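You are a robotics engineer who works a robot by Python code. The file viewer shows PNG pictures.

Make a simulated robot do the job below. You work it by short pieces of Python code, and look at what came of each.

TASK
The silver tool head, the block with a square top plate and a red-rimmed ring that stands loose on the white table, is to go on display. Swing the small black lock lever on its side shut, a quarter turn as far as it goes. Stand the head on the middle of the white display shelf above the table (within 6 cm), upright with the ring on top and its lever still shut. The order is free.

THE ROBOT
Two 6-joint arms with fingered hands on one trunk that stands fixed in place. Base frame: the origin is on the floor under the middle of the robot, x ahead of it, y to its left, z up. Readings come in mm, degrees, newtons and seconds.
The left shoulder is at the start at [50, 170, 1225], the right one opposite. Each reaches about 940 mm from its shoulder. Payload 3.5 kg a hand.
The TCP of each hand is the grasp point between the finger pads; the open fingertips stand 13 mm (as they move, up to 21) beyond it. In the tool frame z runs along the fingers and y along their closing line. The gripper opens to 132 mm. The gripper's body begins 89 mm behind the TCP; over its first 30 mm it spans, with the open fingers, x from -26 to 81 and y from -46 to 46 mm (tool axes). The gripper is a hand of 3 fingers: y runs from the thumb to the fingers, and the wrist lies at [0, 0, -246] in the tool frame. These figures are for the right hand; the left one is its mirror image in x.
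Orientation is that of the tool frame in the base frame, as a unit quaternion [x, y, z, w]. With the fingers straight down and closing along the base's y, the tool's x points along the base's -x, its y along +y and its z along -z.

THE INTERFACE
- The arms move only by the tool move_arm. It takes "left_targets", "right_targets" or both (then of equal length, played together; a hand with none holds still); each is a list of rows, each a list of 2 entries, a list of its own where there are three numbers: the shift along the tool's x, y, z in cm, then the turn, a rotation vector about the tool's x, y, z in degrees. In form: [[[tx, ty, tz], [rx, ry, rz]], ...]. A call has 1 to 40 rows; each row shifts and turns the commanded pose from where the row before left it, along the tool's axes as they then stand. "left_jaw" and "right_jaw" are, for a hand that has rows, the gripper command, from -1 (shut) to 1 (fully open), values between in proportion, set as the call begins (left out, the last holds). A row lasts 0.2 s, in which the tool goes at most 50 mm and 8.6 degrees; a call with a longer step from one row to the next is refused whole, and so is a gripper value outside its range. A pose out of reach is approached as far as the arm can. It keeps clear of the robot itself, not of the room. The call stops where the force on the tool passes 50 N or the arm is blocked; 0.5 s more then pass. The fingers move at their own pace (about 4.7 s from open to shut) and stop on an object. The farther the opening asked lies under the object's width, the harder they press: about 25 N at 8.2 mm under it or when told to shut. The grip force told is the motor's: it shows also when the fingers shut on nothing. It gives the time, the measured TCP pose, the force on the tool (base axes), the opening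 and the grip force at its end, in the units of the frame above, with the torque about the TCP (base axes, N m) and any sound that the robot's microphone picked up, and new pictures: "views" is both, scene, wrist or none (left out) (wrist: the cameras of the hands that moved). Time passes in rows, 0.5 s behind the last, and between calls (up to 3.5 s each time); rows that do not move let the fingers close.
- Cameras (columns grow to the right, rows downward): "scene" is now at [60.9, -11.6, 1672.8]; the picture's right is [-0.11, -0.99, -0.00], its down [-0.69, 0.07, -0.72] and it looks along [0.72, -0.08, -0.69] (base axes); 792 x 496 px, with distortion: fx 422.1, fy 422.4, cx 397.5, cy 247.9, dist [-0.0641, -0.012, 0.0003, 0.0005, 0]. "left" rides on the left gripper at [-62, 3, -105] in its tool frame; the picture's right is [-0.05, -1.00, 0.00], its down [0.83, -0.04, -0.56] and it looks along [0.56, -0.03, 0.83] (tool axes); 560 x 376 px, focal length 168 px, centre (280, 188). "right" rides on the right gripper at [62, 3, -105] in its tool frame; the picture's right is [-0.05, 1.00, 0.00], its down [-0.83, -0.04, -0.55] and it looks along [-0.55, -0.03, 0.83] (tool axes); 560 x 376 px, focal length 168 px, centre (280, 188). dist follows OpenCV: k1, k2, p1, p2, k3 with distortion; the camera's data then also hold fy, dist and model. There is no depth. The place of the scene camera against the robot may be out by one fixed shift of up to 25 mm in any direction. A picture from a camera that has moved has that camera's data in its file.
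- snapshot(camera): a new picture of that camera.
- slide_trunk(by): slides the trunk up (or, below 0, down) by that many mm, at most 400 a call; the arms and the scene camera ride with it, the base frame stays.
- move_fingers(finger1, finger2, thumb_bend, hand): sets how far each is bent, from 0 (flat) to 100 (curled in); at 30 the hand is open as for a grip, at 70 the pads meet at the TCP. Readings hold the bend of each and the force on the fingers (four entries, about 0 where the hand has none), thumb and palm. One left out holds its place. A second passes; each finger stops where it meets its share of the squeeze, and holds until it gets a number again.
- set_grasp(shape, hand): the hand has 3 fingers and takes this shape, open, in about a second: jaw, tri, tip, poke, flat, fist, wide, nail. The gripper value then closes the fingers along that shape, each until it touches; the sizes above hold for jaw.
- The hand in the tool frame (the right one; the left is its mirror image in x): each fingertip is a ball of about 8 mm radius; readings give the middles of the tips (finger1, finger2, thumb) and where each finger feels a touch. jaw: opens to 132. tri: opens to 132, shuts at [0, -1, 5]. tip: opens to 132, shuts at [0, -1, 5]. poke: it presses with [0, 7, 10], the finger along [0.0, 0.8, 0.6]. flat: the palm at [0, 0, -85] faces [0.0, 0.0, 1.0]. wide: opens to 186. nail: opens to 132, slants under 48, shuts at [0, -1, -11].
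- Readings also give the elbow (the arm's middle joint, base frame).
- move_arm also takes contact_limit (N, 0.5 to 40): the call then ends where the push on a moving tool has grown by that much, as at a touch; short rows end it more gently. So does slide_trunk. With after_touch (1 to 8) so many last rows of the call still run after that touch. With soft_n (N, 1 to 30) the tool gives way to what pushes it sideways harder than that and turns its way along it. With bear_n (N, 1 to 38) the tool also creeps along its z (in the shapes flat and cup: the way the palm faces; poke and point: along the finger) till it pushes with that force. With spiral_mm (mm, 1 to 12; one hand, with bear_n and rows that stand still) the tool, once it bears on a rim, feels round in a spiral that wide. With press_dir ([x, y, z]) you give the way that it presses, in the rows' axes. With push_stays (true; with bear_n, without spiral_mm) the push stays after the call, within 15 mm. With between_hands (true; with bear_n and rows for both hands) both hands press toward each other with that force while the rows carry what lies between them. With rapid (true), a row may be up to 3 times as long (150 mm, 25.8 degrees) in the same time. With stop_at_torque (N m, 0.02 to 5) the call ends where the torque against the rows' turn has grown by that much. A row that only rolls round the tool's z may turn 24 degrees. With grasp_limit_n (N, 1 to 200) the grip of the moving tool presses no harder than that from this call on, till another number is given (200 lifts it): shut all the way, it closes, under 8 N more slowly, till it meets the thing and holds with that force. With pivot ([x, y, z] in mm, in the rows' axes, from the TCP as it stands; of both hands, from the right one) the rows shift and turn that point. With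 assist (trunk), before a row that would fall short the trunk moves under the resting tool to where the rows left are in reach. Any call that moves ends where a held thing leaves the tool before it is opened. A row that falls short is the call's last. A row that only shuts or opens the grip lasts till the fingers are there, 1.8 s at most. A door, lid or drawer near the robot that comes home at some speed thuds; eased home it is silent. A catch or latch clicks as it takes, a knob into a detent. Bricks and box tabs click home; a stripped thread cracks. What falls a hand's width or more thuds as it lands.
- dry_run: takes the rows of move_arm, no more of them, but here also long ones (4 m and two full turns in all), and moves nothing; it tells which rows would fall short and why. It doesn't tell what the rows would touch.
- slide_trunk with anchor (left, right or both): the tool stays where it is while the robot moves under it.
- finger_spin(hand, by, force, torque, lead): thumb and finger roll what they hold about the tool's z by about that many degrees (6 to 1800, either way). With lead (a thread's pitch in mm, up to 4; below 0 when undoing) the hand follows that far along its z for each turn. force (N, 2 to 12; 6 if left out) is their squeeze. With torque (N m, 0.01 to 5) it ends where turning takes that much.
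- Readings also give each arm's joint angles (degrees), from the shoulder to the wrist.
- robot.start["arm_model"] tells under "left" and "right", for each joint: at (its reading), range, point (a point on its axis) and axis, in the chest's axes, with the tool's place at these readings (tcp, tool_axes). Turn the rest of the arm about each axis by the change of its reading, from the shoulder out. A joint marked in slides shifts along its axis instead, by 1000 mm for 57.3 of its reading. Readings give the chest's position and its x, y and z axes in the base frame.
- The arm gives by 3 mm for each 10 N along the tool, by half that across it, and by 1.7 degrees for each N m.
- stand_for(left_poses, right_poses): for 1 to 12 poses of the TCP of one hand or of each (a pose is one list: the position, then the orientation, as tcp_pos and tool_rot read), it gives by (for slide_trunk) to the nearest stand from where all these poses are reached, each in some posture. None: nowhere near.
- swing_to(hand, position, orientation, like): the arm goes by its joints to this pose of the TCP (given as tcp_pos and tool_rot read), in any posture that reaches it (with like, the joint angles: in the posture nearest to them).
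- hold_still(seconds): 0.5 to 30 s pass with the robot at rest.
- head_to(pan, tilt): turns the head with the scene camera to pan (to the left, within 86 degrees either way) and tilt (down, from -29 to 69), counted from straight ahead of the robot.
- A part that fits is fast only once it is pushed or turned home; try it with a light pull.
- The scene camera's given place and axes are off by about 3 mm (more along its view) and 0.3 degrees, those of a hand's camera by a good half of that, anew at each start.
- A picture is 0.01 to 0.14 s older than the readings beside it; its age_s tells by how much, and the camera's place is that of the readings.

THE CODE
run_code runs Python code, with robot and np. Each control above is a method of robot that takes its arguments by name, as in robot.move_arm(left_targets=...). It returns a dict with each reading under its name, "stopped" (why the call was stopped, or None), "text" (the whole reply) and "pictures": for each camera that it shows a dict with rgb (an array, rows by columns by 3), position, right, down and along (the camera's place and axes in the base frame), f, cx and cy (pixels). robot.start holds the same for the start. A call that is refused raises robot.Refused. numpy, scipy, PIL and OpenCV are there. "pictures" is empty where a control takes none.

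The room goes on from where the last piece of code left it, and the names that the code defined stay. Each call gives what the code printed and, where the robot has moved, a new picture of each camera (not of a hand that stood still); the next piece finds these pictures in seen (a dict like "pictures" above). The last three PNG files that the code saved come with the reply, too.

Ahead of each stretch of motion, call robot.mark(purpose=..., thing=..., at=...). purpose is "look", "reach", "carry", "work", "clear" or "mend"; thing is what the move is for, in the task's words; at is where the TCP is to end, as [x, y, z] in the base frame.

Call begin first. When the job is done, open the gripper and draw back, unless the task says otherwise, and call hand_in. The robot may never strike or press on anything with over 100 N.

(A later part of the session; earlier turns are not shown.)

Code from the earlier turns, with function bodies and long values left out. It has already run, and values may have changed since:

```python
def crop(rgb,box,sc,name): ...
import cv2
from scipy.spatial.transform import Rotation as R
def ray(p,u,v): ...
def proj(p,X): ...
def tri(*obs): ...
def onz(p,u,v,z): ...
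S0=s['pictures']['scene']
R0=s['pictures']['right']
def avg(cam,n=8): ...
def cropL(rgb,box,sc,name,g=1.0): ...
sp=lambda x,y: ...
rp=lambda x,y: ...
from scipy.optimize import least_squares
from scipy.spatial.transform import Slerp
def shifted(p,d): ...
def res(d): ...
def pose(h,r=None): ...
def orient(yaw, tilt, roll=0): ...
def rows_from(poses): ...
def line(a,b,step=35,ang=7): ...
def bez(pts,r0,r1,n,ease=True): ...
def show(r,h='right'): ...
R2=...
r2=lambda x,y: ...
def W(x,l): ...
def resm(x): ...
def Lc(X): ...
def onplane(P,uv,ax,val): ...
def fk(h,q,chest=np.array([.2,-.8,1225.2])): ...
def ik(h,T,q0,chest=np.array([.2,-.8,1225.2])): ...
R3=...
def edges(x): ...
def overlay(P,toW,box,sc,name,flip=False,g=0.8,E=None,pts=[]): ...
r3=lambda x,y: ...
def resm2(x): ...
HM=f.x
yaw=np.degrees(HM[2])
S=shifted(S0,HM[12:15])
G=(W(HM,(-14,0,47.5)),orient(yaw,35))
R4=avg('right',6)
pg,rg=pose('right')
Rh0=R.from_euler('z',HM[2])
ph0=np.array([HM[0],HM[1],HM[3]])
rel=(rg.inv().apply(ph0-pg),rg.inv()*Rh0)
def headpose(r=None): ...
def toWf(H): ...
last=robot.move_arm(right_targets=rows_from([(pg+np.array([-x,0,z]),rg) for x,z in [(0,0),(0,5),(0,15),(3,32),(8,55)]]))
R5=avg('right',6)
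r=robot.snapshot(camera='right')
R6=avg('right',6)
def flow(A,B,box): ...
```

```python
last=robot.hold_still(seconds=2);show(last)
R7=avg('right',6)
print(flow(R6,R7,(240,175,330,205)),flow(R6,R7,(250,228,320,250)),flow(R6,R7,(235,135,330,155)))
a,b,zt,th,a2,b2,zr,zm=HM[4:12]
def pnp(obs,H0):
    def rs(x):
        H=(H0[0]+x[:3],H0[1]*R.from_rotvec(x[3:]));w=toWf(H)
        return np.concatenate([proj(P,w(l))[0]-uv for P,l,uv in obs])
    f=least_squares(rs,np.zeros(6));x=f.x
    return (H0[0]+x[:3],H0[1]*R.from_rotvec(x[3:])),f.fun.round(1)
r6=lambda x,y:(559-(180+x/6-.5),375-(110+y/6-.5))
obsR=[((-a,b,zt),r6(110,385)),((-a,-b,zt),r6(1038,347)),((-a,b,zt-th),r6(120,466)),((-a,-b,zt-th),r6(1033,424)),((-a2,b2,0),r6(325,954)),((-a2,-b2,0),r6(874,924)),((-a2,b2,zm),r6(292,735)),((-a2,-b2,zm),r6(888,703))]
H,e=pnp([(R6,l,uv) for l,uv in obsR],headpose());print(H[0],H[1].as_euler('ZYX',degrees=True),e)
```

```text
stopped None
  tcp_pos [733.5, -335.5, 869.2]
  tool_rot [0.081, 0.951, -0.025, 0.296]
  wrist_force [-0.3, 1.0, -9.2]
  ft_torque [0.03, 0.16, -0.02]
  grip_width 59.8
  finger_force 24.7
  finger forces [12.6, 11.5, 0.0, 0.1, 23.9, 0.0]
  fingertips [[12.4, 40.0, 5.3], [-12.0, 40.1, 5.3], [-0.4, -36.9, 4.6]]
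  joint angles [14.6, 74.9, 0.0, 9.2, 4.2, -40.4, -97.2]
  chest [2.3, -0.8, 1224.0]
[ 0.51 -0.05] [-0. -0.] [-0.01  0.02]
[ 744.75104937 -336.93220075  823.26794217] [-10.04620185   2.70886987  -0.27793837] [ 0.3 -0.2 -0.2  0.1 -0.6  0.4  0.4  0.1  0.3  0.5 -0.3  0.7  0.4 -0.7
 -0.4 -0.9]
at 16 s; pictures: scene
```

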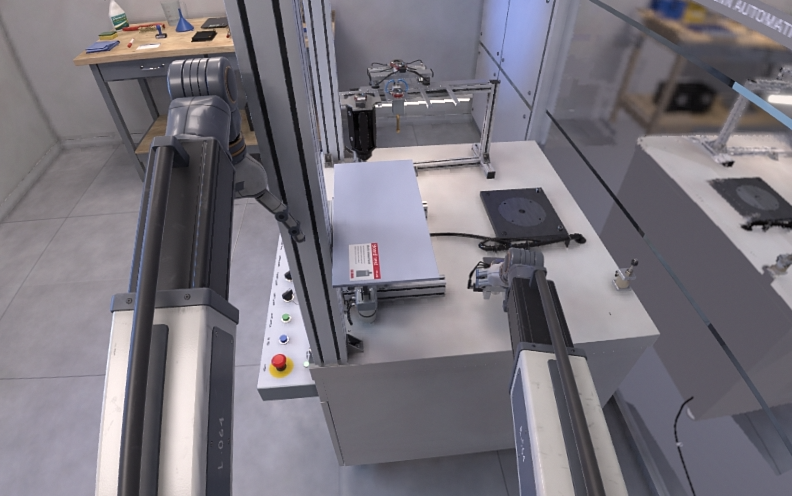

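```python
p,q=pose('right');rel=(q.inv().apply(H[0]-p),q.inv()*H[1])
for n,uv in dict(colNR=(347,364),colNL=(313,366)).items(): print(n,onz(S,*uv,769))
for n,uv in dict(NL=(333,285),NR=(438.5,276.5),FR=(411.7,159.8),FL=(333.8,164)).items(): print('shelf',n,onz(S,*uv,1139))
def grid(x,y,z,n=5):
    return np.array([[i,j,k] for i in np.linspace(*x,n) for j in np.linspace(*y,n) for k in np.linspace(*z,n)])
def handpts(h,w=84):
    cyl=np.array([[45*np.cos(t),45*np.sin(t),z] for t in np.linspace(0,6.28,12) for z in np.linspace(-290,-138,6)])
    P=np.vstack([grid((-28,28),(-w,w),(-89,13)),grid((-28,28),(-46,46),(-138,-89)),grid((28,81),(-25,25),(-138,-89)),cyl])
    if h=='left':P[:,0]*=-1
    return P
def dbox(P,lo,hi): return np.linalg.norm(np.maximum(0,np.maximum(np.array(lo)-P,P-np.array(hi))),axis=1).min()
COL=([597,55,769],[680,142,2200]);SH=([520,-132,1128],[900,55,1141])
headpts=grid((-50,50),(-46,73),(0,91))
def clear(h,T,held=False,w=84):
    P=T[0]+T[1].apply(handpts(h,w))
    if held: P=np.vstack([P,T[0]+T[1].apply(rel[0]+rel[1].apply(headpts))])
    return round(dbox(P,*COL)),round(dbox(P,*SH))
psi=82;TR=(np.array([455,-60,1240.]),orient(psi,37.5))
N=30
def smooth(n): t=np.linspace(0,1,n+1);return 3*t**2-2*t**3
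def bezt(pts,t):
    from math import comb
    pts=np.array(pts,float);k=len(pts)-1
    return sum(comb(k,i)*t**i*(1-t)**(k-i)*pts[i] for i in range(k+1))
p0,r0=pose('right');sl=Slerp([0,1],R.concatenate([r0,TR[1]]))
pathR=[(bezt([p0,[680,-335,1120],[540,-290,1270],TR[0]],t),sl(min(1,t**1.3))) for t in smooth(N)]
Hn=(TR[0]+TR[1].apply(rel[0]),TR[1]*rel[1]);print(Hn[0],Hn[1].as_euler('ZYX',degrees=True))
TL=(toWf(Hn)((88,-24,20)),orient(psi-180+6,90))
qL1=ik('left',TL,[10,90,0,2,80,-100,0]);qL0=ik('left',pose('left'),last['left_joint angles']);print(TL[0],qL0,qL1)
pathL=[]
for t in smooth(N):
    e1=1-(1-t)**1.6;e2=t**1.25
    q=qL0+(qL1-qL0)*np.array([e1,t,0,e1,e2,e1,e2]);pathL.append(fk('left',q))
pathL[0]=pose('left');pathL[-1]=TL
q=last['right_joint angles']
for i in range(0,N+1,2):
    q=ik('right',pathR[i],q)
    print(i,pathR[i][0].round(),q,clear('right',pathR[i],True),'|',pathL[i][0].round(),clear('left',pathL[i]))
rowsR,rowsL=rows_from(pathR),rows_from(pathL)
print(max(np.linalg.norm(r[0]) for r in rowsR+rowsL),max(np.linalg.norm(r[1]) for r in rowsR+rowsL))
print(robot.dry_run(right_targets=rowsR,left_targets=rowsL)['text'])
```

```text
colNR [597.9  60.  769. ]
colNL [600.5 141.9 769. ]
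shelf NL [ 525.8   53.5 1139. ]
shelf NR [ 526.2 -126.  1139. ]
shelf FR [ 897.8 -128.3 1139. ]
shelf FL [ 899.6   53.8 1139. ]
[ 456.43435629  -46.40752298 1194.70564673] [81.68255083 -0.21553029 -0.2848018 ]
[ 492.80208348   37.13401443 1215.15558429] [  -0.1  114.7    0.     8.3   -0.2 -114.9   90.2] [  14.1   88.7    0.     2.6   89.6 -106.1   -1.4]
0 [ 734. -336.  869.] [ 14.6  74.7   0.    9.5   4.3 -40.3 -97.2] (295, 134) | [ 562.  170. 1216.] (2, 69)
2 [ 731. -335.  879.] [ 14.7  75.6   0.    9.2   4.6 -41.2 -97.8] (296, 134) | [ 561.  171. 1212.] (4, 66)
4 [ 725. -335.  905.] [  15.2   78.     0.     8.5    6.1  -43.8 -100.3] (297, 137) | [ 557.  171. 1202.] (5, 59)
6 [ 714. -334.  944.] [  16.2   81.7    0.     7.6    8.8  -47.9 -105.2] (299, 147) | [ 552.  169. 1186.] (2, 47)
8 [ 698. -330.  991.] [  17.6   86.5    0.     6.5   12.5  -53.6 -111.7] (301, 124) | [ 545.  162. 1169.] (0, 34)
10 [ 677. -324. 1043.] [  19.2   92.     0.     5.5   16.7  -60.9 -119.3] (293, 111) | [ 536.  150. 1152.] (0, 23)
12 [ 651. -312. 1093.] [  21.    97.8    0.     4.7   21.1  -69.2 -127.2] (279, 93) | [ 527.  133. 1138.] (0, 21)
14 [ 622. -295. 1139.] [  22.5  103.4    0.     4.    25.3  -78.2 -134.7] (257, 71) | [ 518.  113. 1131.] (0, 11)
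16 [ 590. -271. 1178.] [  23.2  108.3    0.     3.5   29.4  -87.  -141.4] (229, 43) | [ 509.   92. 1131.] (3, 14)
18 [ 559. -240. 1208.] [  22.9  112.4    0.     3.1   32.9  -95.  -147. ] (202, 24) | [ 503.   73. 1139.] (7, 7)
20 [ 530. -204. 1228.] [  21.1  115.4    0.     2.6   35.9 -101.5 -151.5] (185, 42) | [ 498.   57. 1153.] (7, 0)
22 [ 504. -165. 1240.] [  18.1  117.4    0.     2.1   38.1 -106.2 -154.9] (174, 53) | [ 494.   46. 1170.] (9, 0)
24 [ 483. -126. 1244.] [  14.1  118.4    0.     1.7   39.5 -109.  -157.3] (146, 57) | [ 493.   40. 1187.] (12, 0)
26 [ 468.  -92. 1243.] [  10.   118.6    0.     1.3   40.3 -110.4 -158.8] (119, 57) | [ 492.   38. 1202.] (15, 24)
28 [ 458.  -69. 1241.] [   6.9  118.5    0.     1.2   40.6 -110.8 -159.8] (108, 55) | [ 492.   37. 1212.] (17, 40)
30 [ 455.  -60. 1240.] [   5.7  118.4    0.     1.1   40.7 -110.9 -160.1] (106, 55) | [ 493.   37. 1215.] (17, 46)
2.906888313297251 7.1151849780079175
every row is in reach
left fingertips at the last pose, as now bent (base frame): [[565.0, 30.0, 1230.0], [566.0, 30.0, 1206.0], [417.0, 37.0, 1217.0]]
right fingertips at the last pose, as now bent (base frame): [[412.0, -59.0, 1226.0], [414.0, -40.0, 1241.0], [489.0, -61.0, 1235.0]]
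at 16 s; pictures: scene
```

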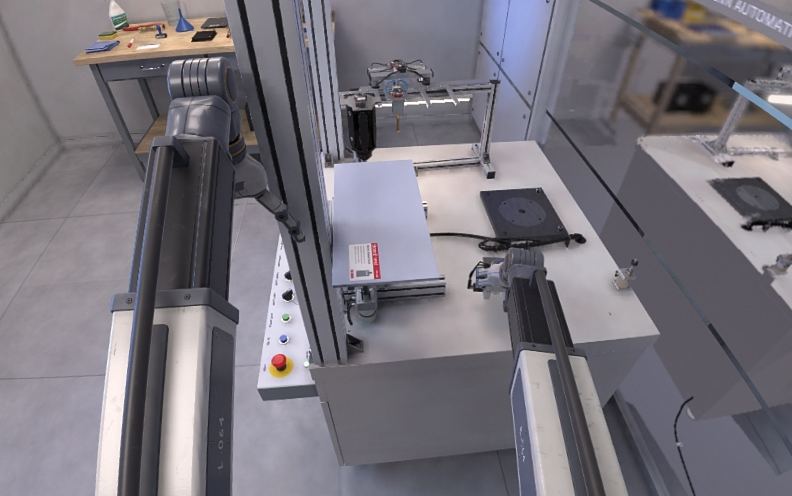

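```python
pathR=[(bezt([p0,[690,-340,1150],[530,-320,1285],TR[0]],t),sl(min(1,t**1.3))) for t in smooth(N)]
pathL=[]
for t in smooth(N):
    e1=1-(1-t)**3;e2=bezt([[0],[0.1],[.75],[1]],t)[0];e3=bezt([[0],[0],[.2],[1]],t)[0]
    q=qL0+(qL1-qL0)*np.array([e1,e3,0,0,e2,t,e2])
    q[3]=bezt([[qL0[3]],[-1],[1],[1],[qL1[3]]],t)[0]
    pathL.append(fk('left',q))
pathL[0]=pose('left');pathL[-1]=TL
q=last['right_joint angles']
for i in range(0,N+1,2):
    q=ik('right',pathR[i],q)
    print(i,pathR[i][0].round(),q,clear('right',pathR[i],True),'|',pathL[i][0].round(),clear('left',pathL[i],w=84 if i<16 else 72))
rowsR,rowsL=rows_from(pathR),rows_from(pathL)
print(max(np.linalg.norm(r[0]) for r in rowsR+rowsL),max(np.linalg.norm(r[1]) for r in rowsR+rowsL))
print(robot.dry_run(right_targets=rowsR,left_targets=rowsL)['text'])
```

```text
0 [ 734. -336.  869.] [ 14.6  74.7   0.    9.5   4.3 -40.3 -97.2] (295, 134) | [ 562.  170. 1216.] (2, 69)
2 [ 732. -336.  880.] [ 14.7  75.7   0.    9.2   4.6 -41.3 -97.8] (296, 134) | [ 555.  173. 1212.] (7, 68)
4 [ 726. -336.  909.] [  15.3   78.4    0.     8.6    6.1  -44.2 -100.3] (298, 139) | [ 537.  180. 1203.] (15, 66)
6 [ 716. -336.  952.] [  16.3   82.5    0.     7.7    8.8  -48.8 -105.2] (301, 146) | [ 515.  185. 1192.] (22, 62)
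8 [ 701. -334. 1003.] [  17.9   87.8    0.     6.7   12.5  -55.  -111.8] (305, 124) | [ 493.  184. 1180.] (35, 57)
10 [ 680. -330. 1058.] [  19.8   93.6    0.     5.8   16.8  -62.6 -119.5] (299, 117) | [ 477.  172. 1171.] (51, 59)
12 [ 653. -322. 1110.] [  21.9   99.6    0.     5.1   21.3  -71.3 -127.4] (288, 102) | [ 468.  151. 1168.] (59, 71)
14 [ 622. -307. 1157.] [  23.8  105.1    0.     4.6   25.7  -80.4 -135. ] (269, 83) | [ 464.  124. 1172.] (58, 66)
16 [ 590. -285. 1194.] [  24.9  109.9    0.     4.1   29.9  -89.2 -141.9] (243, 57) | [ 463.   95. 1182.] (60, 48)
18 [ 557. -255. 1222.] [  24.7  113.7    0.     3.6   33.6  -97.  -147.7] (216, 44) | [ 465.   70. 1196.] (55, 33)
20 [ 527. -218. 1239.] [  23.   116.5    0.     3.    36.5 -103.3 -152.3] (198, 53) | [ 468.   52. 1210.] (51, 21)
22 [ 501. -176. 1247.] [  19.7  118.2    0.     2.4   38.6 -107.7 -155.6] (185, 60) | [ 473.   42. 1220.] (45, 37)
24 [ 481. -134. 1248.] [  15.2  118.9    0.     1.8   39.9 -110.1 -157.7] (154, 62) | [ 479.   37. 1223.] (40, 46)
26 [ 467.  -96. 1245.] [  10.6  118.9    0.     1.4   40.5 -110.9 -159.1] (123, 59) | [ 486.   36. 1221.] (35, 49)
28 [ 458.  -70. 1242.] [   7.1  118.6    0.     1.2   40.6 -111.  -159.9] (109, 56) | [ 490.   37. 1217.] (31, 48)
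30 [ 455.  -60. 1240.] [   5.7  118.4    0.     1.1   40.7 -110.9 -160.1] (106, 55) | [ 493.   37. 1215.] (29, 46)
2.9810162241791622 8.500684591911584
every row is in reach
left fingertips at the last pose, as now bent (base frame): [[565.0, 30.0, 1229.0], [565.0, 30.0, 1205.0], [416.0, 36.0, 1217.0]]
right fingertips at the last pose, as now bent (base frame): [[412.0, -59.0, 1226.0], [415.0, -40.0, 1241.0], [489.0, -61.0, 1235.0]]
at 16 s; pictures: scene
```

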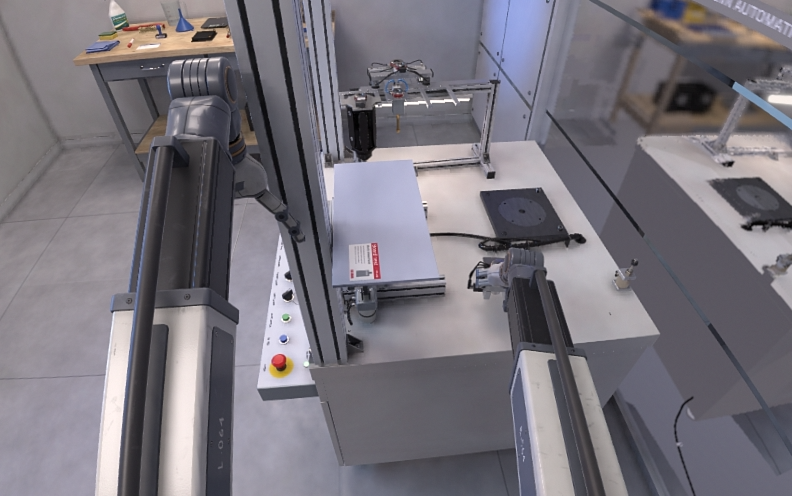

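```python
robot.mark(purpose='carry',thing='silver tool head, lever side toward the left hand',at=TR[0].tolist())
last=robot.move_arm(right_targets=rowsR,left_targets=rowsL,left_jaw=-0.33);show(last);show(last,'left')
R8=avg('right',4);L8=avg('left',8);S8=avg('scene',6)
print(flow(R7,R8,(250,228,320,250)),flow(R7,R8,(235,135,330,155)))
overlay(L8,toWf(headpose()),(180,90,400,260),5,'a.png')
cropL(L8['rgb'],(200,110,380,250),7,'b.png',0.8)
```

```text
stopped None
  tcp_pos [452.8, -58.2, 1237.3]
  tool_rot [-0.623, 0.713, 0.208, 0.244]
  wrist_force [0.1, 0.4, -9.3]
  ft_torque [-0.12, -0.03, -0.01]
  grip_width 60.0
  finger_force 24.8
  finger forces [12.7, 11.5, 0.0, 0.0, 24.1, 0.0]
  fingertips [[12.4, 40.0, 5.3], [-12.0, 40.1, 5.3], [-0.4, -36.9, 4.6]]
  joint angles [5.5, 118.9, 0.0, 0.8, 40.3, -110.7, -160.1]
  chest [1.3, 0.7, 1224.7]
  > left joints allow a turn about the tool's z of: [170.0, -170.0]
  > right joints allow a turn about the tool's z of: [330.0, -10.0]
stopped None
  tcp_pos [491.3, 36.6, 1216.4]
  tool_rot [0.511, 0.491, -0.509, 0.489]
  wrist_force [-0.2, -0.3, 0.0]
  ft_torque [0.01, -0.02, -0.05]
  grip_width 42.1
  finger_force 0.1
  finger forces [0.0, 0.0, 0.0, 0.1, 0.0, 0.0]
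  fingertips [[-12.6, 30.2, 5.7], [12.1, 29.8, 6.2], [0.1, -30.8, 5.0]]
  joint angles [14.2, 89.3, 0.0, 2.5, 89.5, -106.5, -0.8]
  chest [1.3, 0.7, 1224.7]
  > left joints allow a turn about the tool's z of: [170.0, -170.0]
  > right joints allow a turn about the tool's z of: [330.0, -10.0]
[ 0.75 -1.64] [ 0.04 -4.51]
at 24 s; pictures: scene, right, left, a.png, b.png
```

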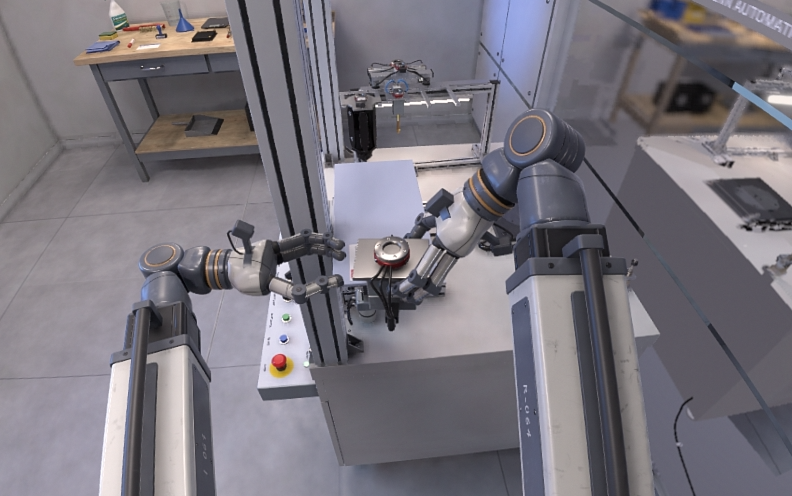

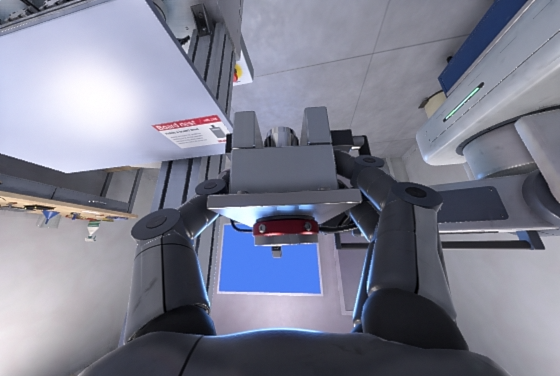

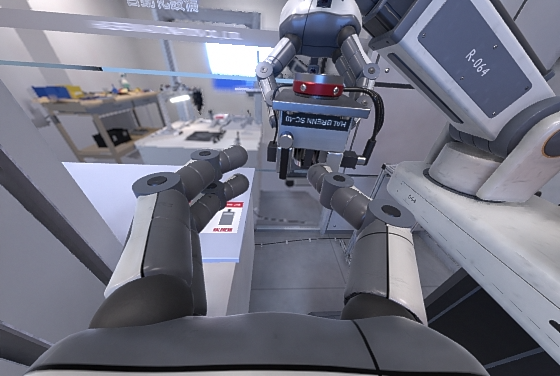

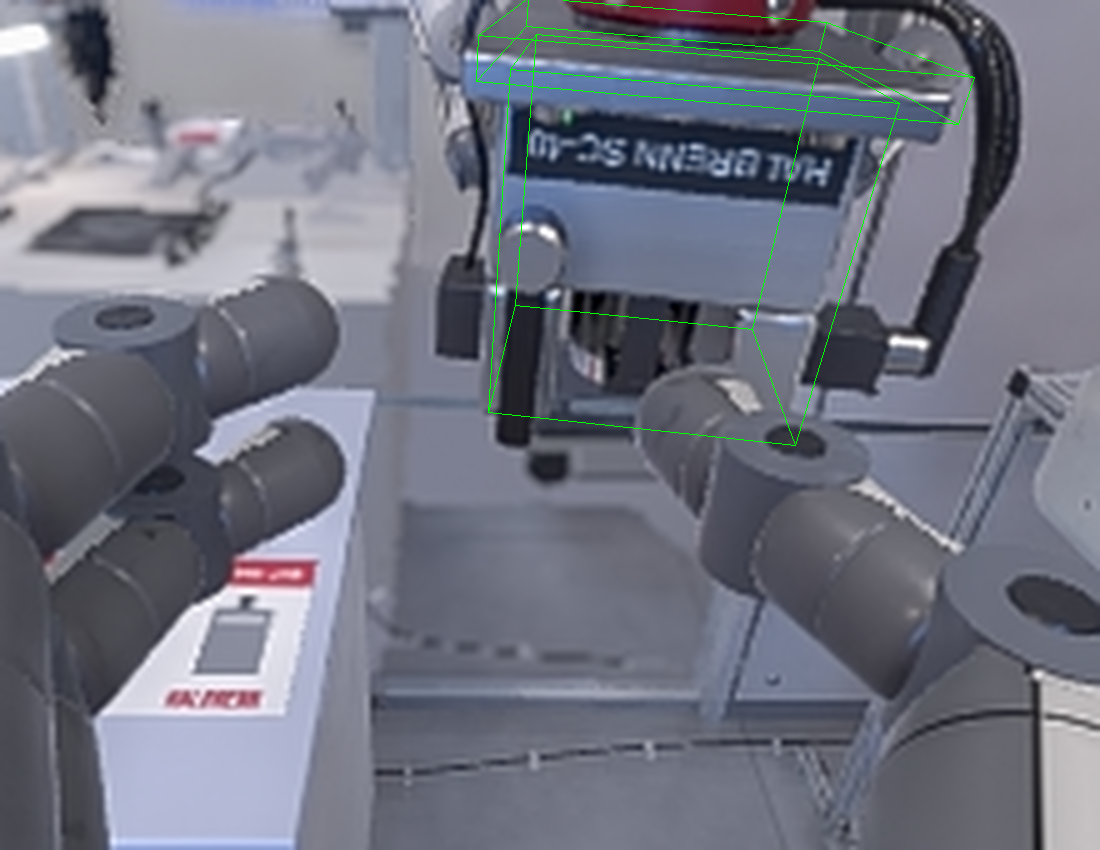

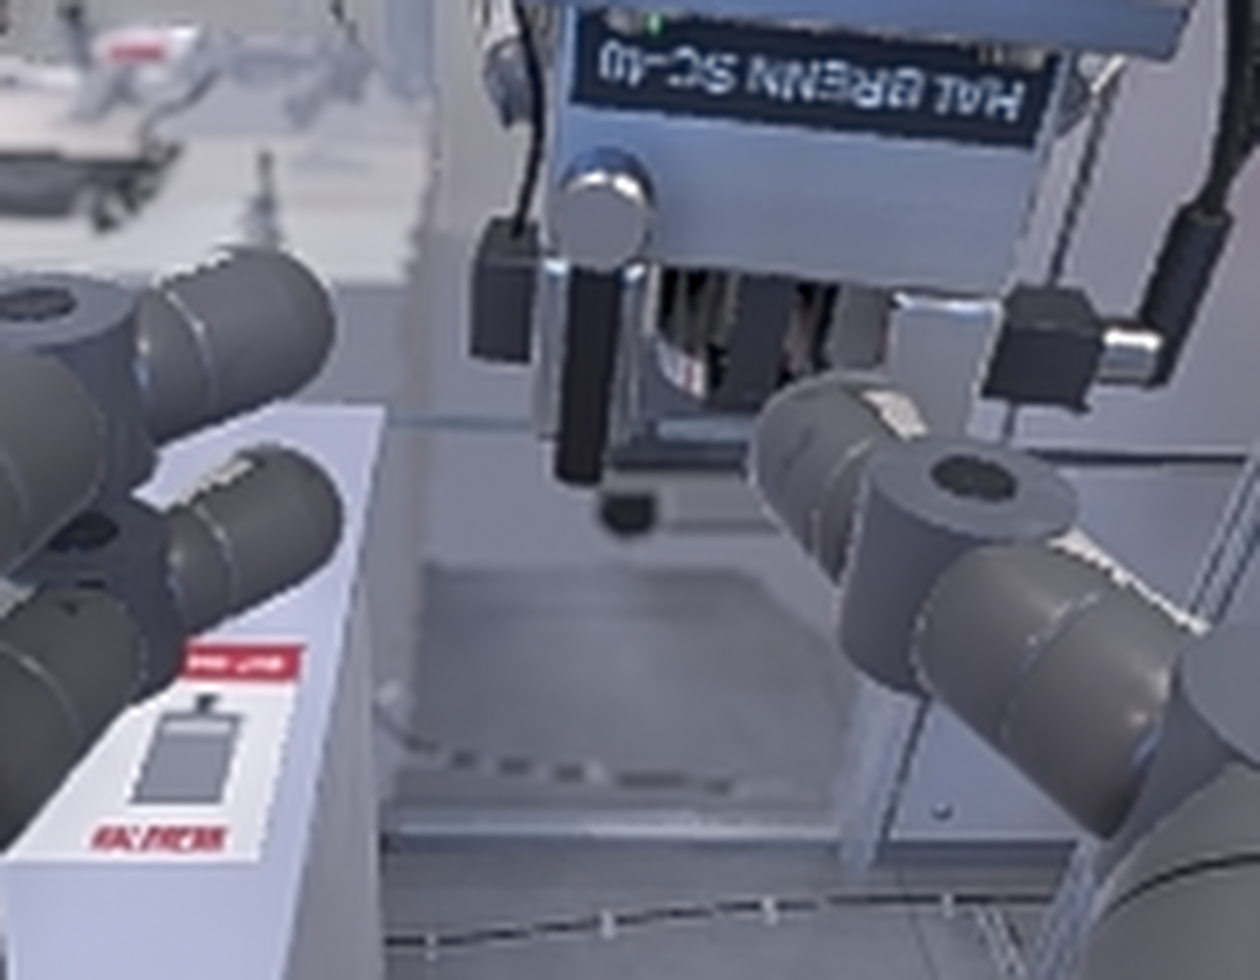

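```python
cropL(L8['rgb'],(255,65,395,190),9,'a.png',0.8)
cropL(R8['rgb'][::-1,::-1],(180,110,380,280),6,'b.png',0.8)
cropL(S8['rgb'],(310,215,450,340),9,'c.png',0.8)
```

```text
at 24 s; pictures: a.png, b.png, c.png
```

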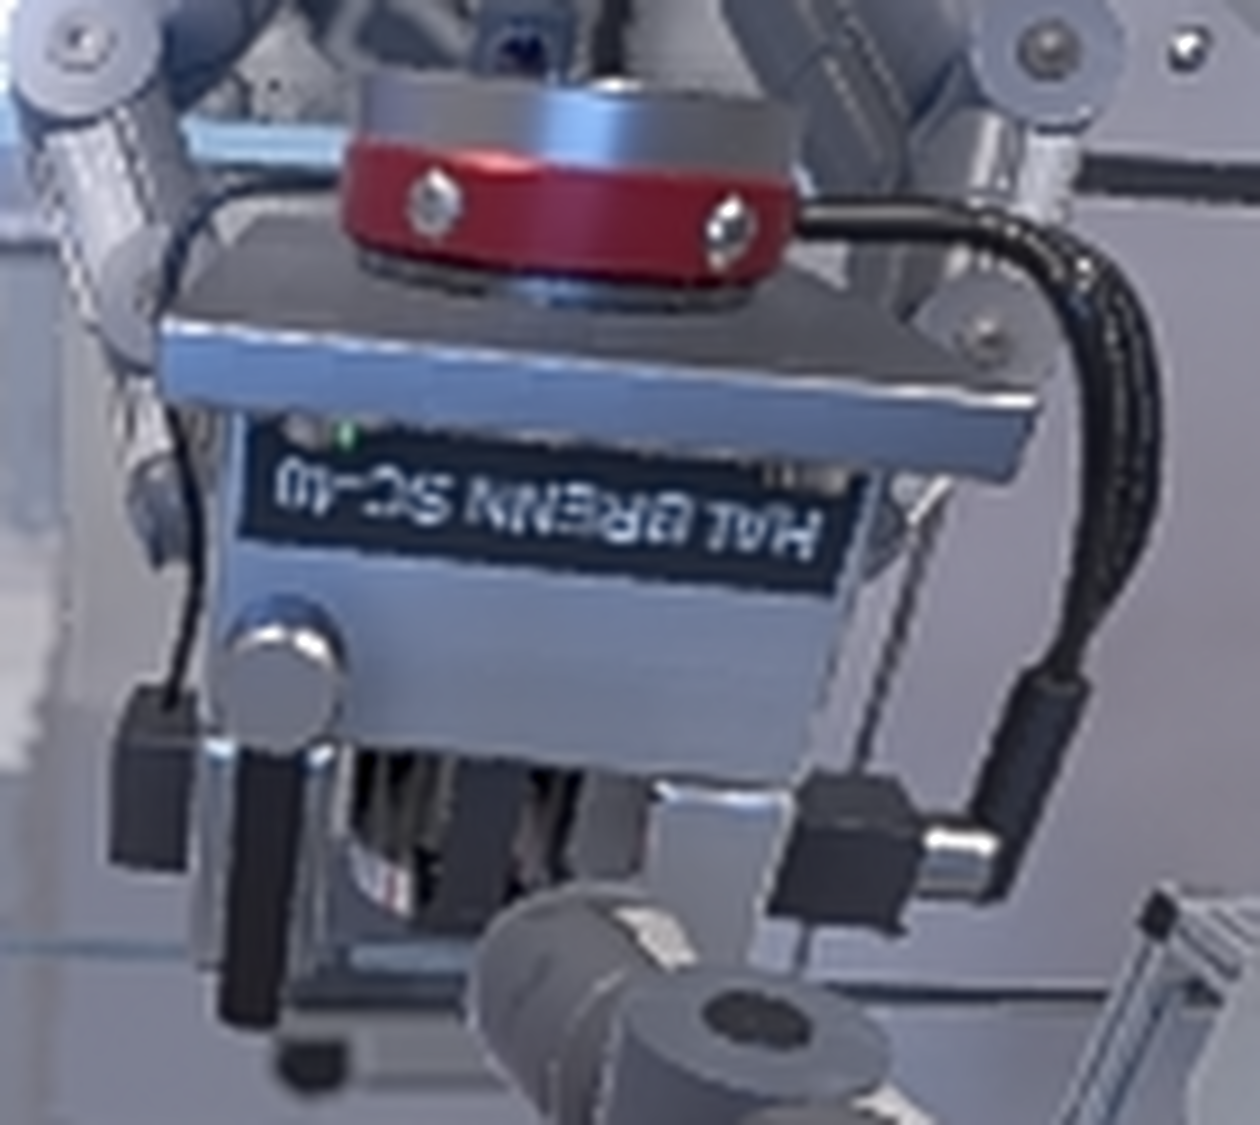

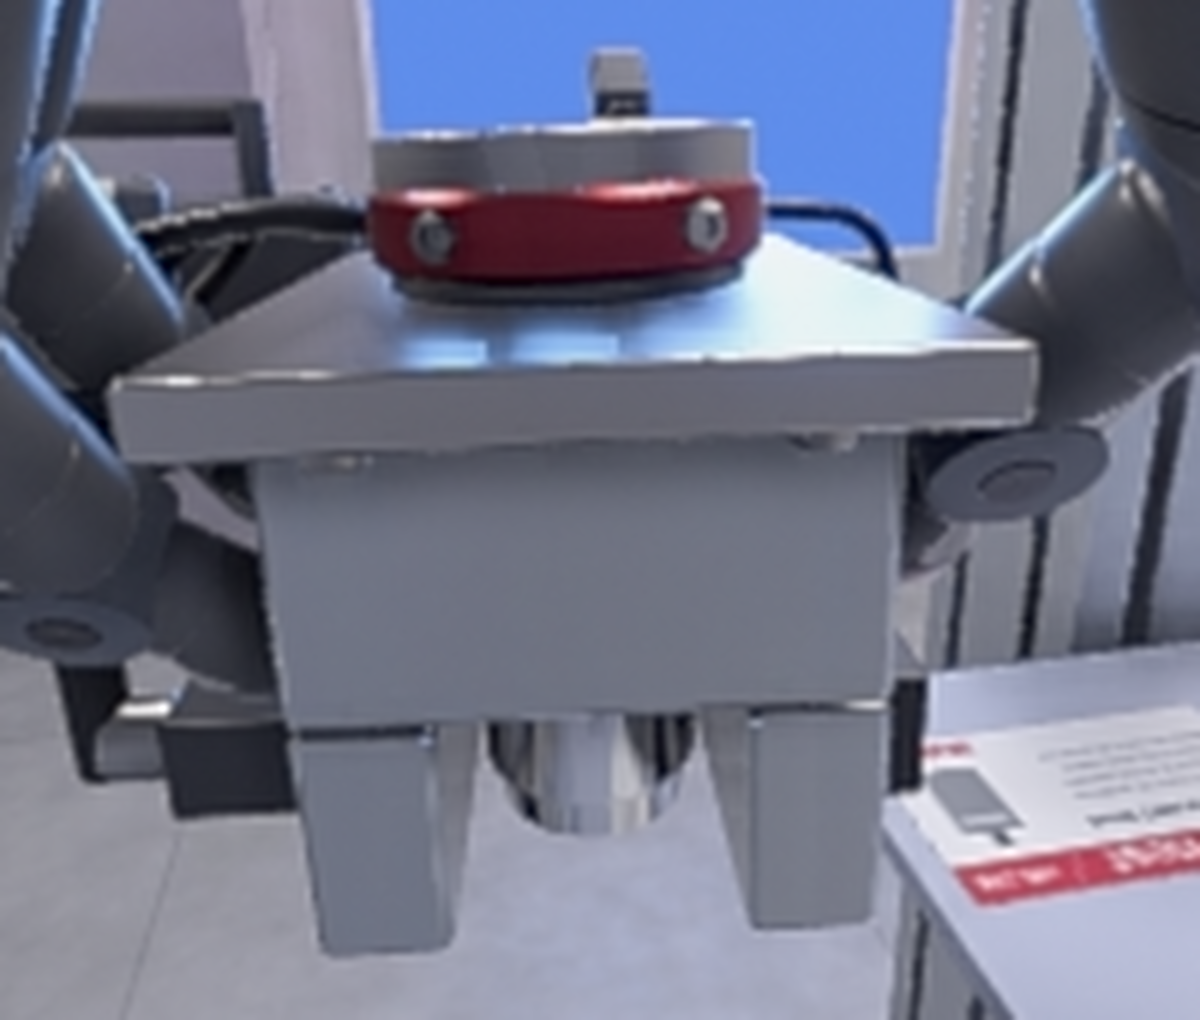

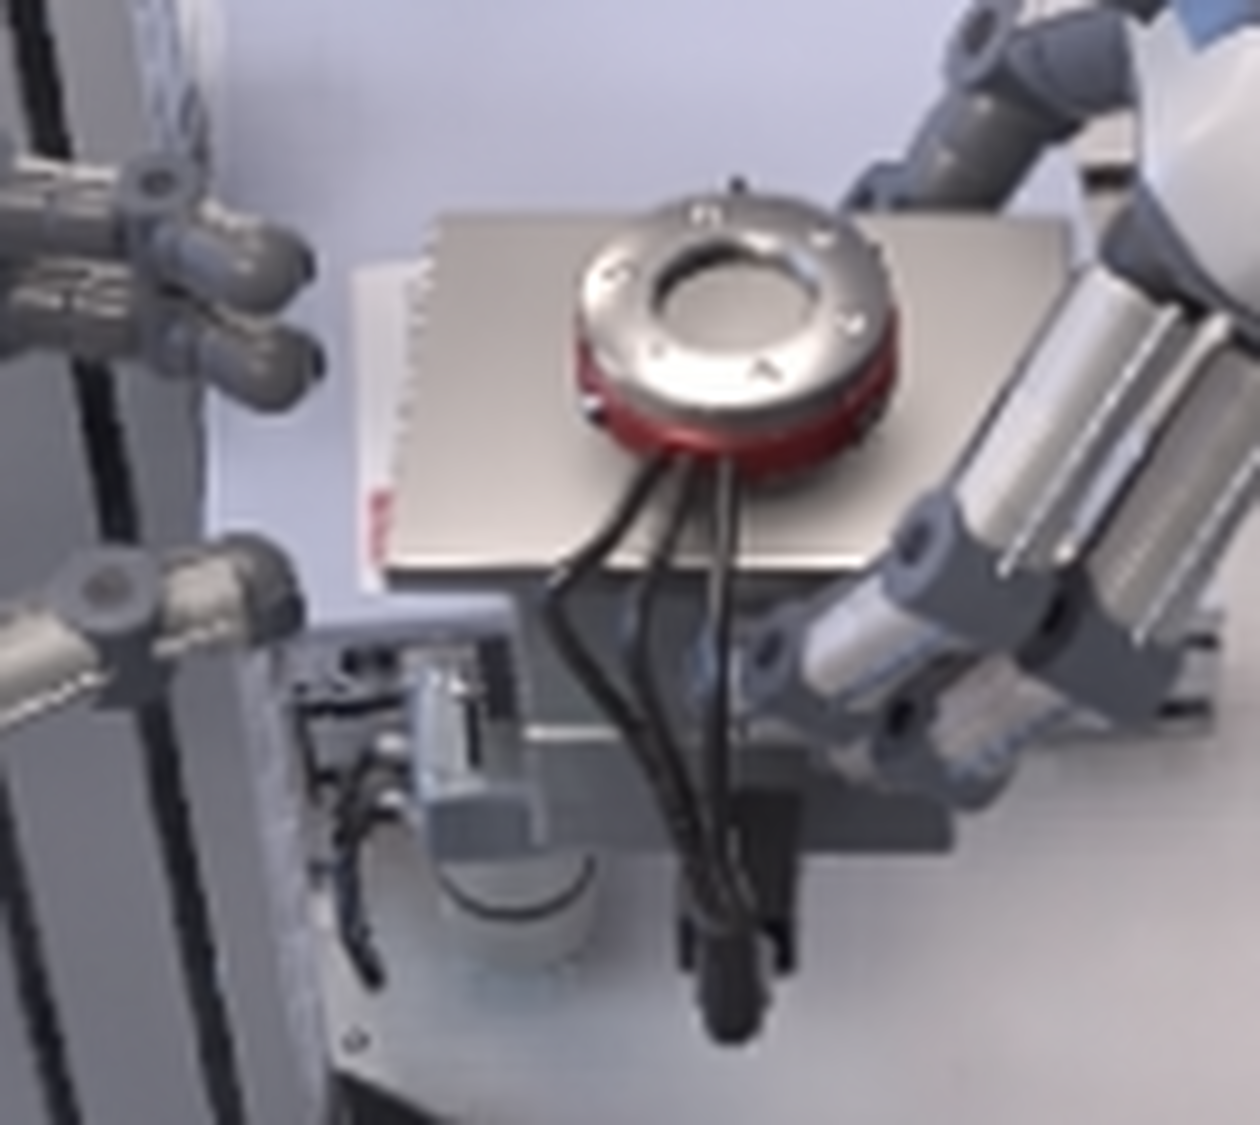

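```python
s8=lambda x,y:(310+x/9-.5,215+y/9-.5)
l8=lambda x,y:(255+x/9-.5,65+y/9-.5)
l8b=lambda x,y:(200+x/7-.5,110+y/7-.5)
def adj(P,c):
    M=np.array([P['right'],P['down'],P['along']]).T;q=dict(P)
    q['position']=np.array(P['position'])+M@c[:3];M2=M@R.from_rotvec(np.radians(c[3:])).as_matrix()
    q['right'],q['down'],q['along']=M2.T;return q
H1=headpose();pl,rl=pose('left');tipsL=pl+rl.apply(np.array(last['left_fingertips']))
names='a b zt th a2 b2 zr zm hy hz hx lx lz'.split()
def unpack(x):
    d=dict(zip(names,x[:13]))
    HA=(x[13:16],R.from_euler('z',x[16]));HB=(H1[0]+x[17:20],H1[1]*R.from_rotvec(x[20:23]))
    return d,HA,HB,x[23:29],x[29:35],x[35:41]
def resb(x):
    d,HA,HB,cS,cR,cL=unpack(x);a,b,zt,th,a2,b2,zr,zm,hy,hz,hx,lx,lz=x[:13]
    Sa,Sb=adj(S0,cS),adj(S8,cS);Ra,Rb,Rc,Rd=[adj(P,cR) for P in (R0,R2,R3,R8)];Lb=adj(L8,cL)
    A=[((-a,-b,zt),[(Sa,sp(785,600)),(Ra,rp(450,398)),(Rb,r2(372,468)),(Rc,r3(868,617))]),
     ((a,-b,zt),[(Sa,sp(728,205)),(Ra,rp(297,710)),(Rb,r2(1072,238)),(Rc,r3(750,365))]),
     ((a,b,zt),[(Sa,sp(352,188))]),((-a,b,zt),[(Sa,sp(390,590)),(Rc,r3(356,638))]),
     ((-a,-b,zt-th),[(Rb,r2(380,528)),(Rc,r3(865,652))]),((a,-b,zt-th),[(Rb,r2(1075,278))]),
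     ((-a2,-b2,0),[(Sa,sp(690,778)),(Ra,rp(310,245)),(Rb,r2(603,968)),(Rc,r3(796,892))]),
     ((-a2,b2,0),[(Sa,sp(355,765)),(Rb,r2(345,785)),(Rc,r3(439,910))]),((a2,-b2,0),[(Rb,r2(988,752))]),
     ((-a2,-b2,zm),[(Rb,r2(565,765)),(Rc,r3(804,768))]),((-a2,b2,zm),[(Rb,r2(308,603)),(Rc,r3(426,788))]),((a2,-b2,zm),[(Rb,r2(978,565))]),
     ((0,0,zr),[(Sa,sp(572,320)),(Ra,rp(565,640)),(Rb,r2(575,135)),(Rc,r3(600,383))])]
    B=[((a,-b,zt),[(Sb,s8(441,215)),(Lb,l8(163,318))]),((a,b,zt),[(Sb,s8(386,562)),(Lb,l8(1042,400))]),((-a,-b,zt),[(Sb,s8(1068,218)),(Rd,r6(1038,345))]),
     ((a,b,zt-th),[(Sb,s8(390,592)),(Lb,l8(1010,480))]),((a,-b,zt-th),[(Lb,l8(160,398))]),
     ((a2,b2,zm),[(Sb,s8(527,733)),(Lb,l8(797,790))]),((a2,b2,0),[(Sb,s8(545,848))]),((-a2,b2,0),[(Sb,s8(955,853)),(Rd,r6(325,954))]),
     ((a2,-b2,zm),[(Lb,l8(200,738))]),((a2,-b2,0),[(Lb,l8(192,968))]),((0,0,zr),[(Sb,s8(735,300))]),
     ((-a,b,zt),[(Rd,r6(110,383))]),((-a,b,zt-th),[(Rd,r6(120,466))]),((-a,-b,zt-th),[(Rd,r6(1033,424))]),((-a2,-b2,0),[(Rd,r6(874,924))]),((-a2,b2,zm),[(Rd,r6(292,735))]),((-a2,-b2,zm),[(Rd,r6(888,703))]),
     ((hx,hy,hz),[(Lb,l8(278,690))]),((lx+1.5,hy,lz),[(Lb,l8(247,1028))]),((lx,hy+3.5,lz),[(Sb,s8(474,766))])]
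    r=[]
    for H_,O in ((HA,A),(HB,B)):
        w=toWf(H_)
        for l,oo in O:
            for P,uv in oo: r+=list((proj(P,w(l))[0]-uv)/.5)
    for X,us,ul in zip(tipsL,[(262,265),(272,365),(252,588)],[(265,318),(278,510),(822,455)]):
        r+=list((proj(Sb,X)[0]-s8(*us))/.7)+list((proj(Lb,X)[0]-l8b(*ul))/1.2)
    r+=list(cS[:3]/12)+list(cS[3:]/.3)+list(cR[:3]/1.7)+list(cR[3:]/.25)+list(cL[:3]/1.7)+list(cL[3:]/.25)+[(hx-lx-2.5)/1]
    return np.array(r)
x0=np.r_[HM[4:12],-24,42,42,40,3,HM[0],HM[1],HM[3],HM[2],np.zeros(24)]
f=least_squares(resb,x0);D,HA,HB,cS,cR,cL=unpack(f.x)
print({k:round(v,1) for k,v in D.items()});print(HA[0],HB[0],HB[1].as_euler('ZYX',degrees=True));print(cS.round(2),cR.round(2),cL.round(2));print(np.sqrt(np.mean(f.fun**2)),f.fun[-31:].round(1))
toL=lambda X,H_=None:(H_ or HB)[1].inv().apply(np.array(X)-(H_ or HB)[0])
print('tips local',toL(tipsL).round(1))
HM[4:12]=f.x[:8]
overlay(adj(R2,cR),toWf(HA),(270,130,380,230),10,'a.png',True,pts=[toWf(HA)((D['hx'],D['hy'],D['hz'])),toWf(HA)((D['lx'],D['hy']-3.5,D['lz']))])
overlay(adj(S8,cS),toWf(HB),(310,215,450,340),8,'b.png',pts=list(tipsL)+[toWf(HB)((D['lx'],D['hy'],D['lz']))])
```

```text
{'a': np.float64(48.9), 'b': np.float64(36.6), 'zt': np.float64(71.9), 'th': np.float64(6.5), 'a2': np.float64(32.1), 'b2': np.float64(32.1), 'zr': np.float64(89.8), 'zm': np.float64(29.0), 'hy': np.float64(-21.3), 'hz': np.float64(38.0), 'hx': np.float64(42.4), 'lx': np.float64(39.7), 'lz': np.float64(-11.3)}
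[ 756.55168761 -338.18908762  767.15380662] [ 453.67187499  -44.5500122  1190.03291207] [82.76630047  1.03336702  0.02563127]
[-2.68 14.97 11.68  0.29  0.19  0.26] [-1.73 -1.76  2.97  0.07  0.05  0.44] [ 2.26  1.48 -2.22 -0.97  0.48 -0.77]
2.5869991073164256 [-0.8  1.7 -1.3 -2.1  0.3  3.1 -0.3 -1.1 -0.6  2.7 -0.5 -0.9 -0.2  1.2
  1.   1.   0.6  0.9 -1.  -1.   1.7  0.3  0.2  1.8  1.3  0.9 -1.3 -3.9
  1.9 -3.1  0.2]
tips local [[ 81.4 -57.7  40.4]
 [ 81.4 -57.3  15.7]
 [ 77.1   3.2  27.6]]
at 24 s; pictures: a.png, b.png
```

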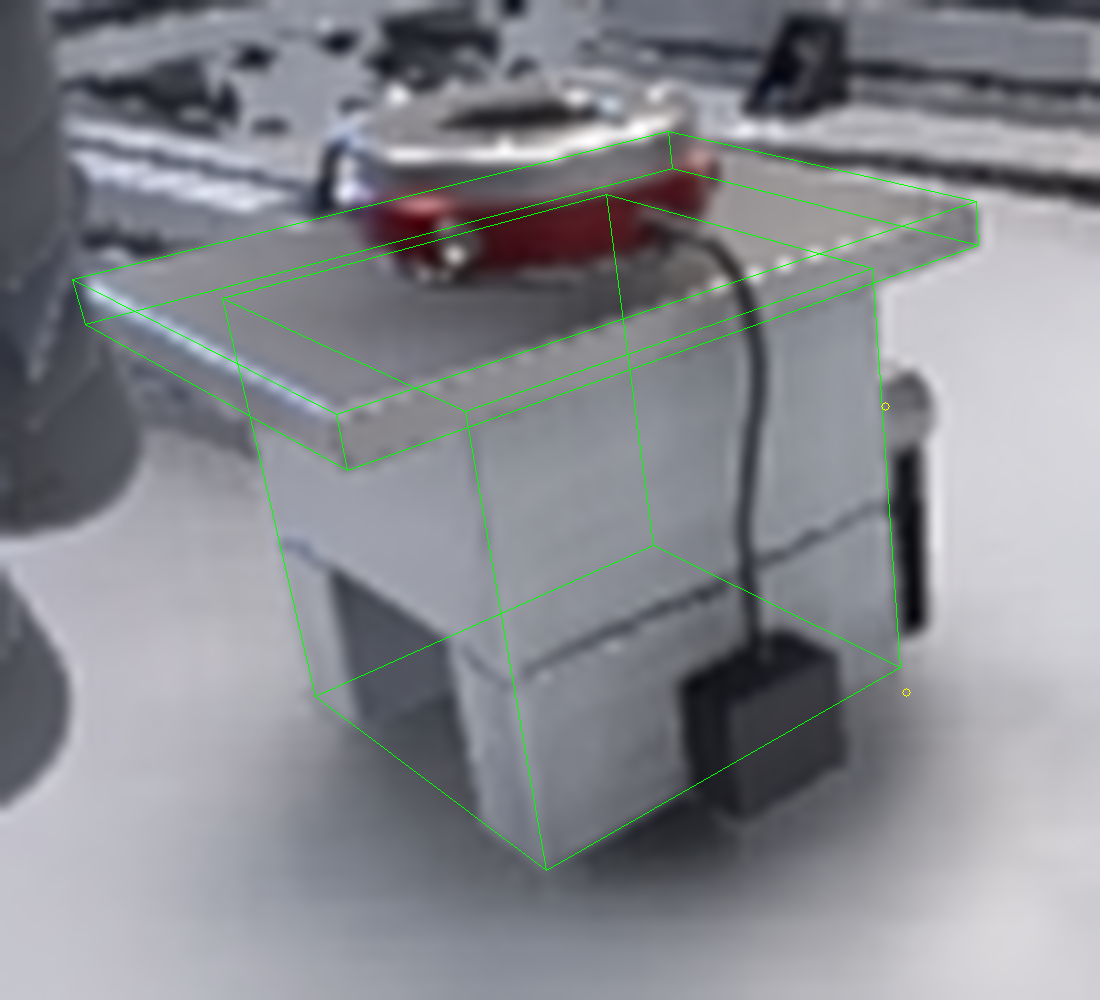

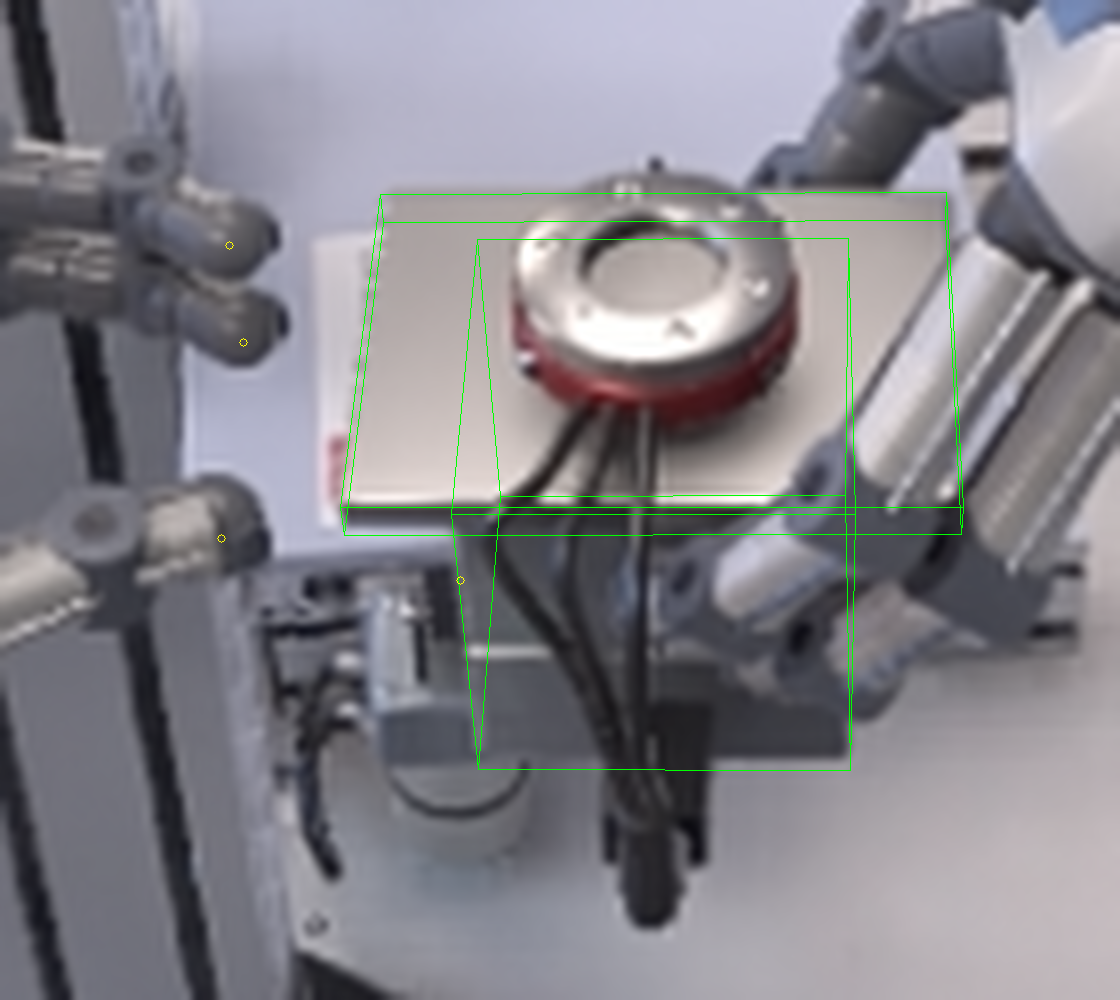

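```python
import inspect
_resb=resb
def resb2(x):
    r=_resb(x);n=len(r);k=n-19-12
    r[k-2:k]=0;r[-1]*=.3
    d,HA,HB,cS,cR,cL=unpack(x);Rb=adj(R2,cR);w=toWf(HA)
    e=list((proj(Rb,w((d['lx'],d['hy']-3.3,d['lz'])))[0]-r2(1008,708))/.5)
    t=np.linspace(0,6.28,40);c=proj(Rb,np.array([w((d['hx'],d['hy']+6.3*np.cos(u),d['hz']+6.3*np.sin(u))) for u in t]))
    e+=[(c[:,0].min()-r2(1030,460)[0])/.5,(c[:,1].max()-r2(1000,418)[1])/.7]
    return np.r_[r,e]
f=least_squares(resb2,x0);D,HA,HB,cS,cR,cL=unpack(f.x);D={k:float(v) for k,v in D.items()}
print({k:round(v,1) for k,v in D.items()});print(HA[0],HB[0],HB[1].as_euler('ZYX',degrees=True));print(cS.round(2),cR.round(2),cL.round(2));print(np.sqrt(np.mean(f.fun**2)),f.fun[-41:].round(1))
print('tips local',toL(tipsL).round(1))
HM[4:12]=f.x[:8]
overlay(adj(L8,cL),toWf(HB),(200,65,395,210),6,'a.png',pts=list(tipsL)+[toWf(HB)((D['hx'],D['hy'],D['hz'])),toWf(HB)((D['lx']+1.5,D['hy'],D['lz']))])
```

```text
{'a': 49.6, 'b': 36.9, 'zt': 73.0, 'th': 6.5, 'a2': 32.3, 'b2': 32.6, 'zr': 91.0, 'zm': 29.6, 'hy': -24.5, 'hz': 39.9, 'hx': 44.8, 'lx': 42.4, 'lz': -0.2}
[ 755.22967703 -337.86237206  765.23104278] [ 453.87136507  -46.65225649 1188.89000844] [82.06663638  1.01267731 -0.71309092]
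[ 4.7  13.61 -2.68  0.09 -0.37 -0.02] [-1.01 -2.78 -0.16  0.09 -0.1   0.13] [ 1.75  2.   -0.5  -0.17  0.19 -0.07]
0.6507572232974028 [-0.1  0.4  0.3 -0.4  0.   0.   0.2  0.6 -0.7 -0.5  1.3  1.5  0.6  0.7
 -0.1  0.3  1.  -0.   0.4  1.1 -0.2  0.3 -1.2 -0.1 -0.6 -1.6 -0.1  0.4
 -0.4  0.5  1.   1.2 -0.3 -0.7  0.7 -0.3 -0.  -0.9 -0.6  0.6  0.9]
tips local [[ 84.1 -56.7  40.9]
 [ 84.1 -56.   16.2]
 [ 79.1   4.2  28.9]]
at 24 s; pictures: a.png
```

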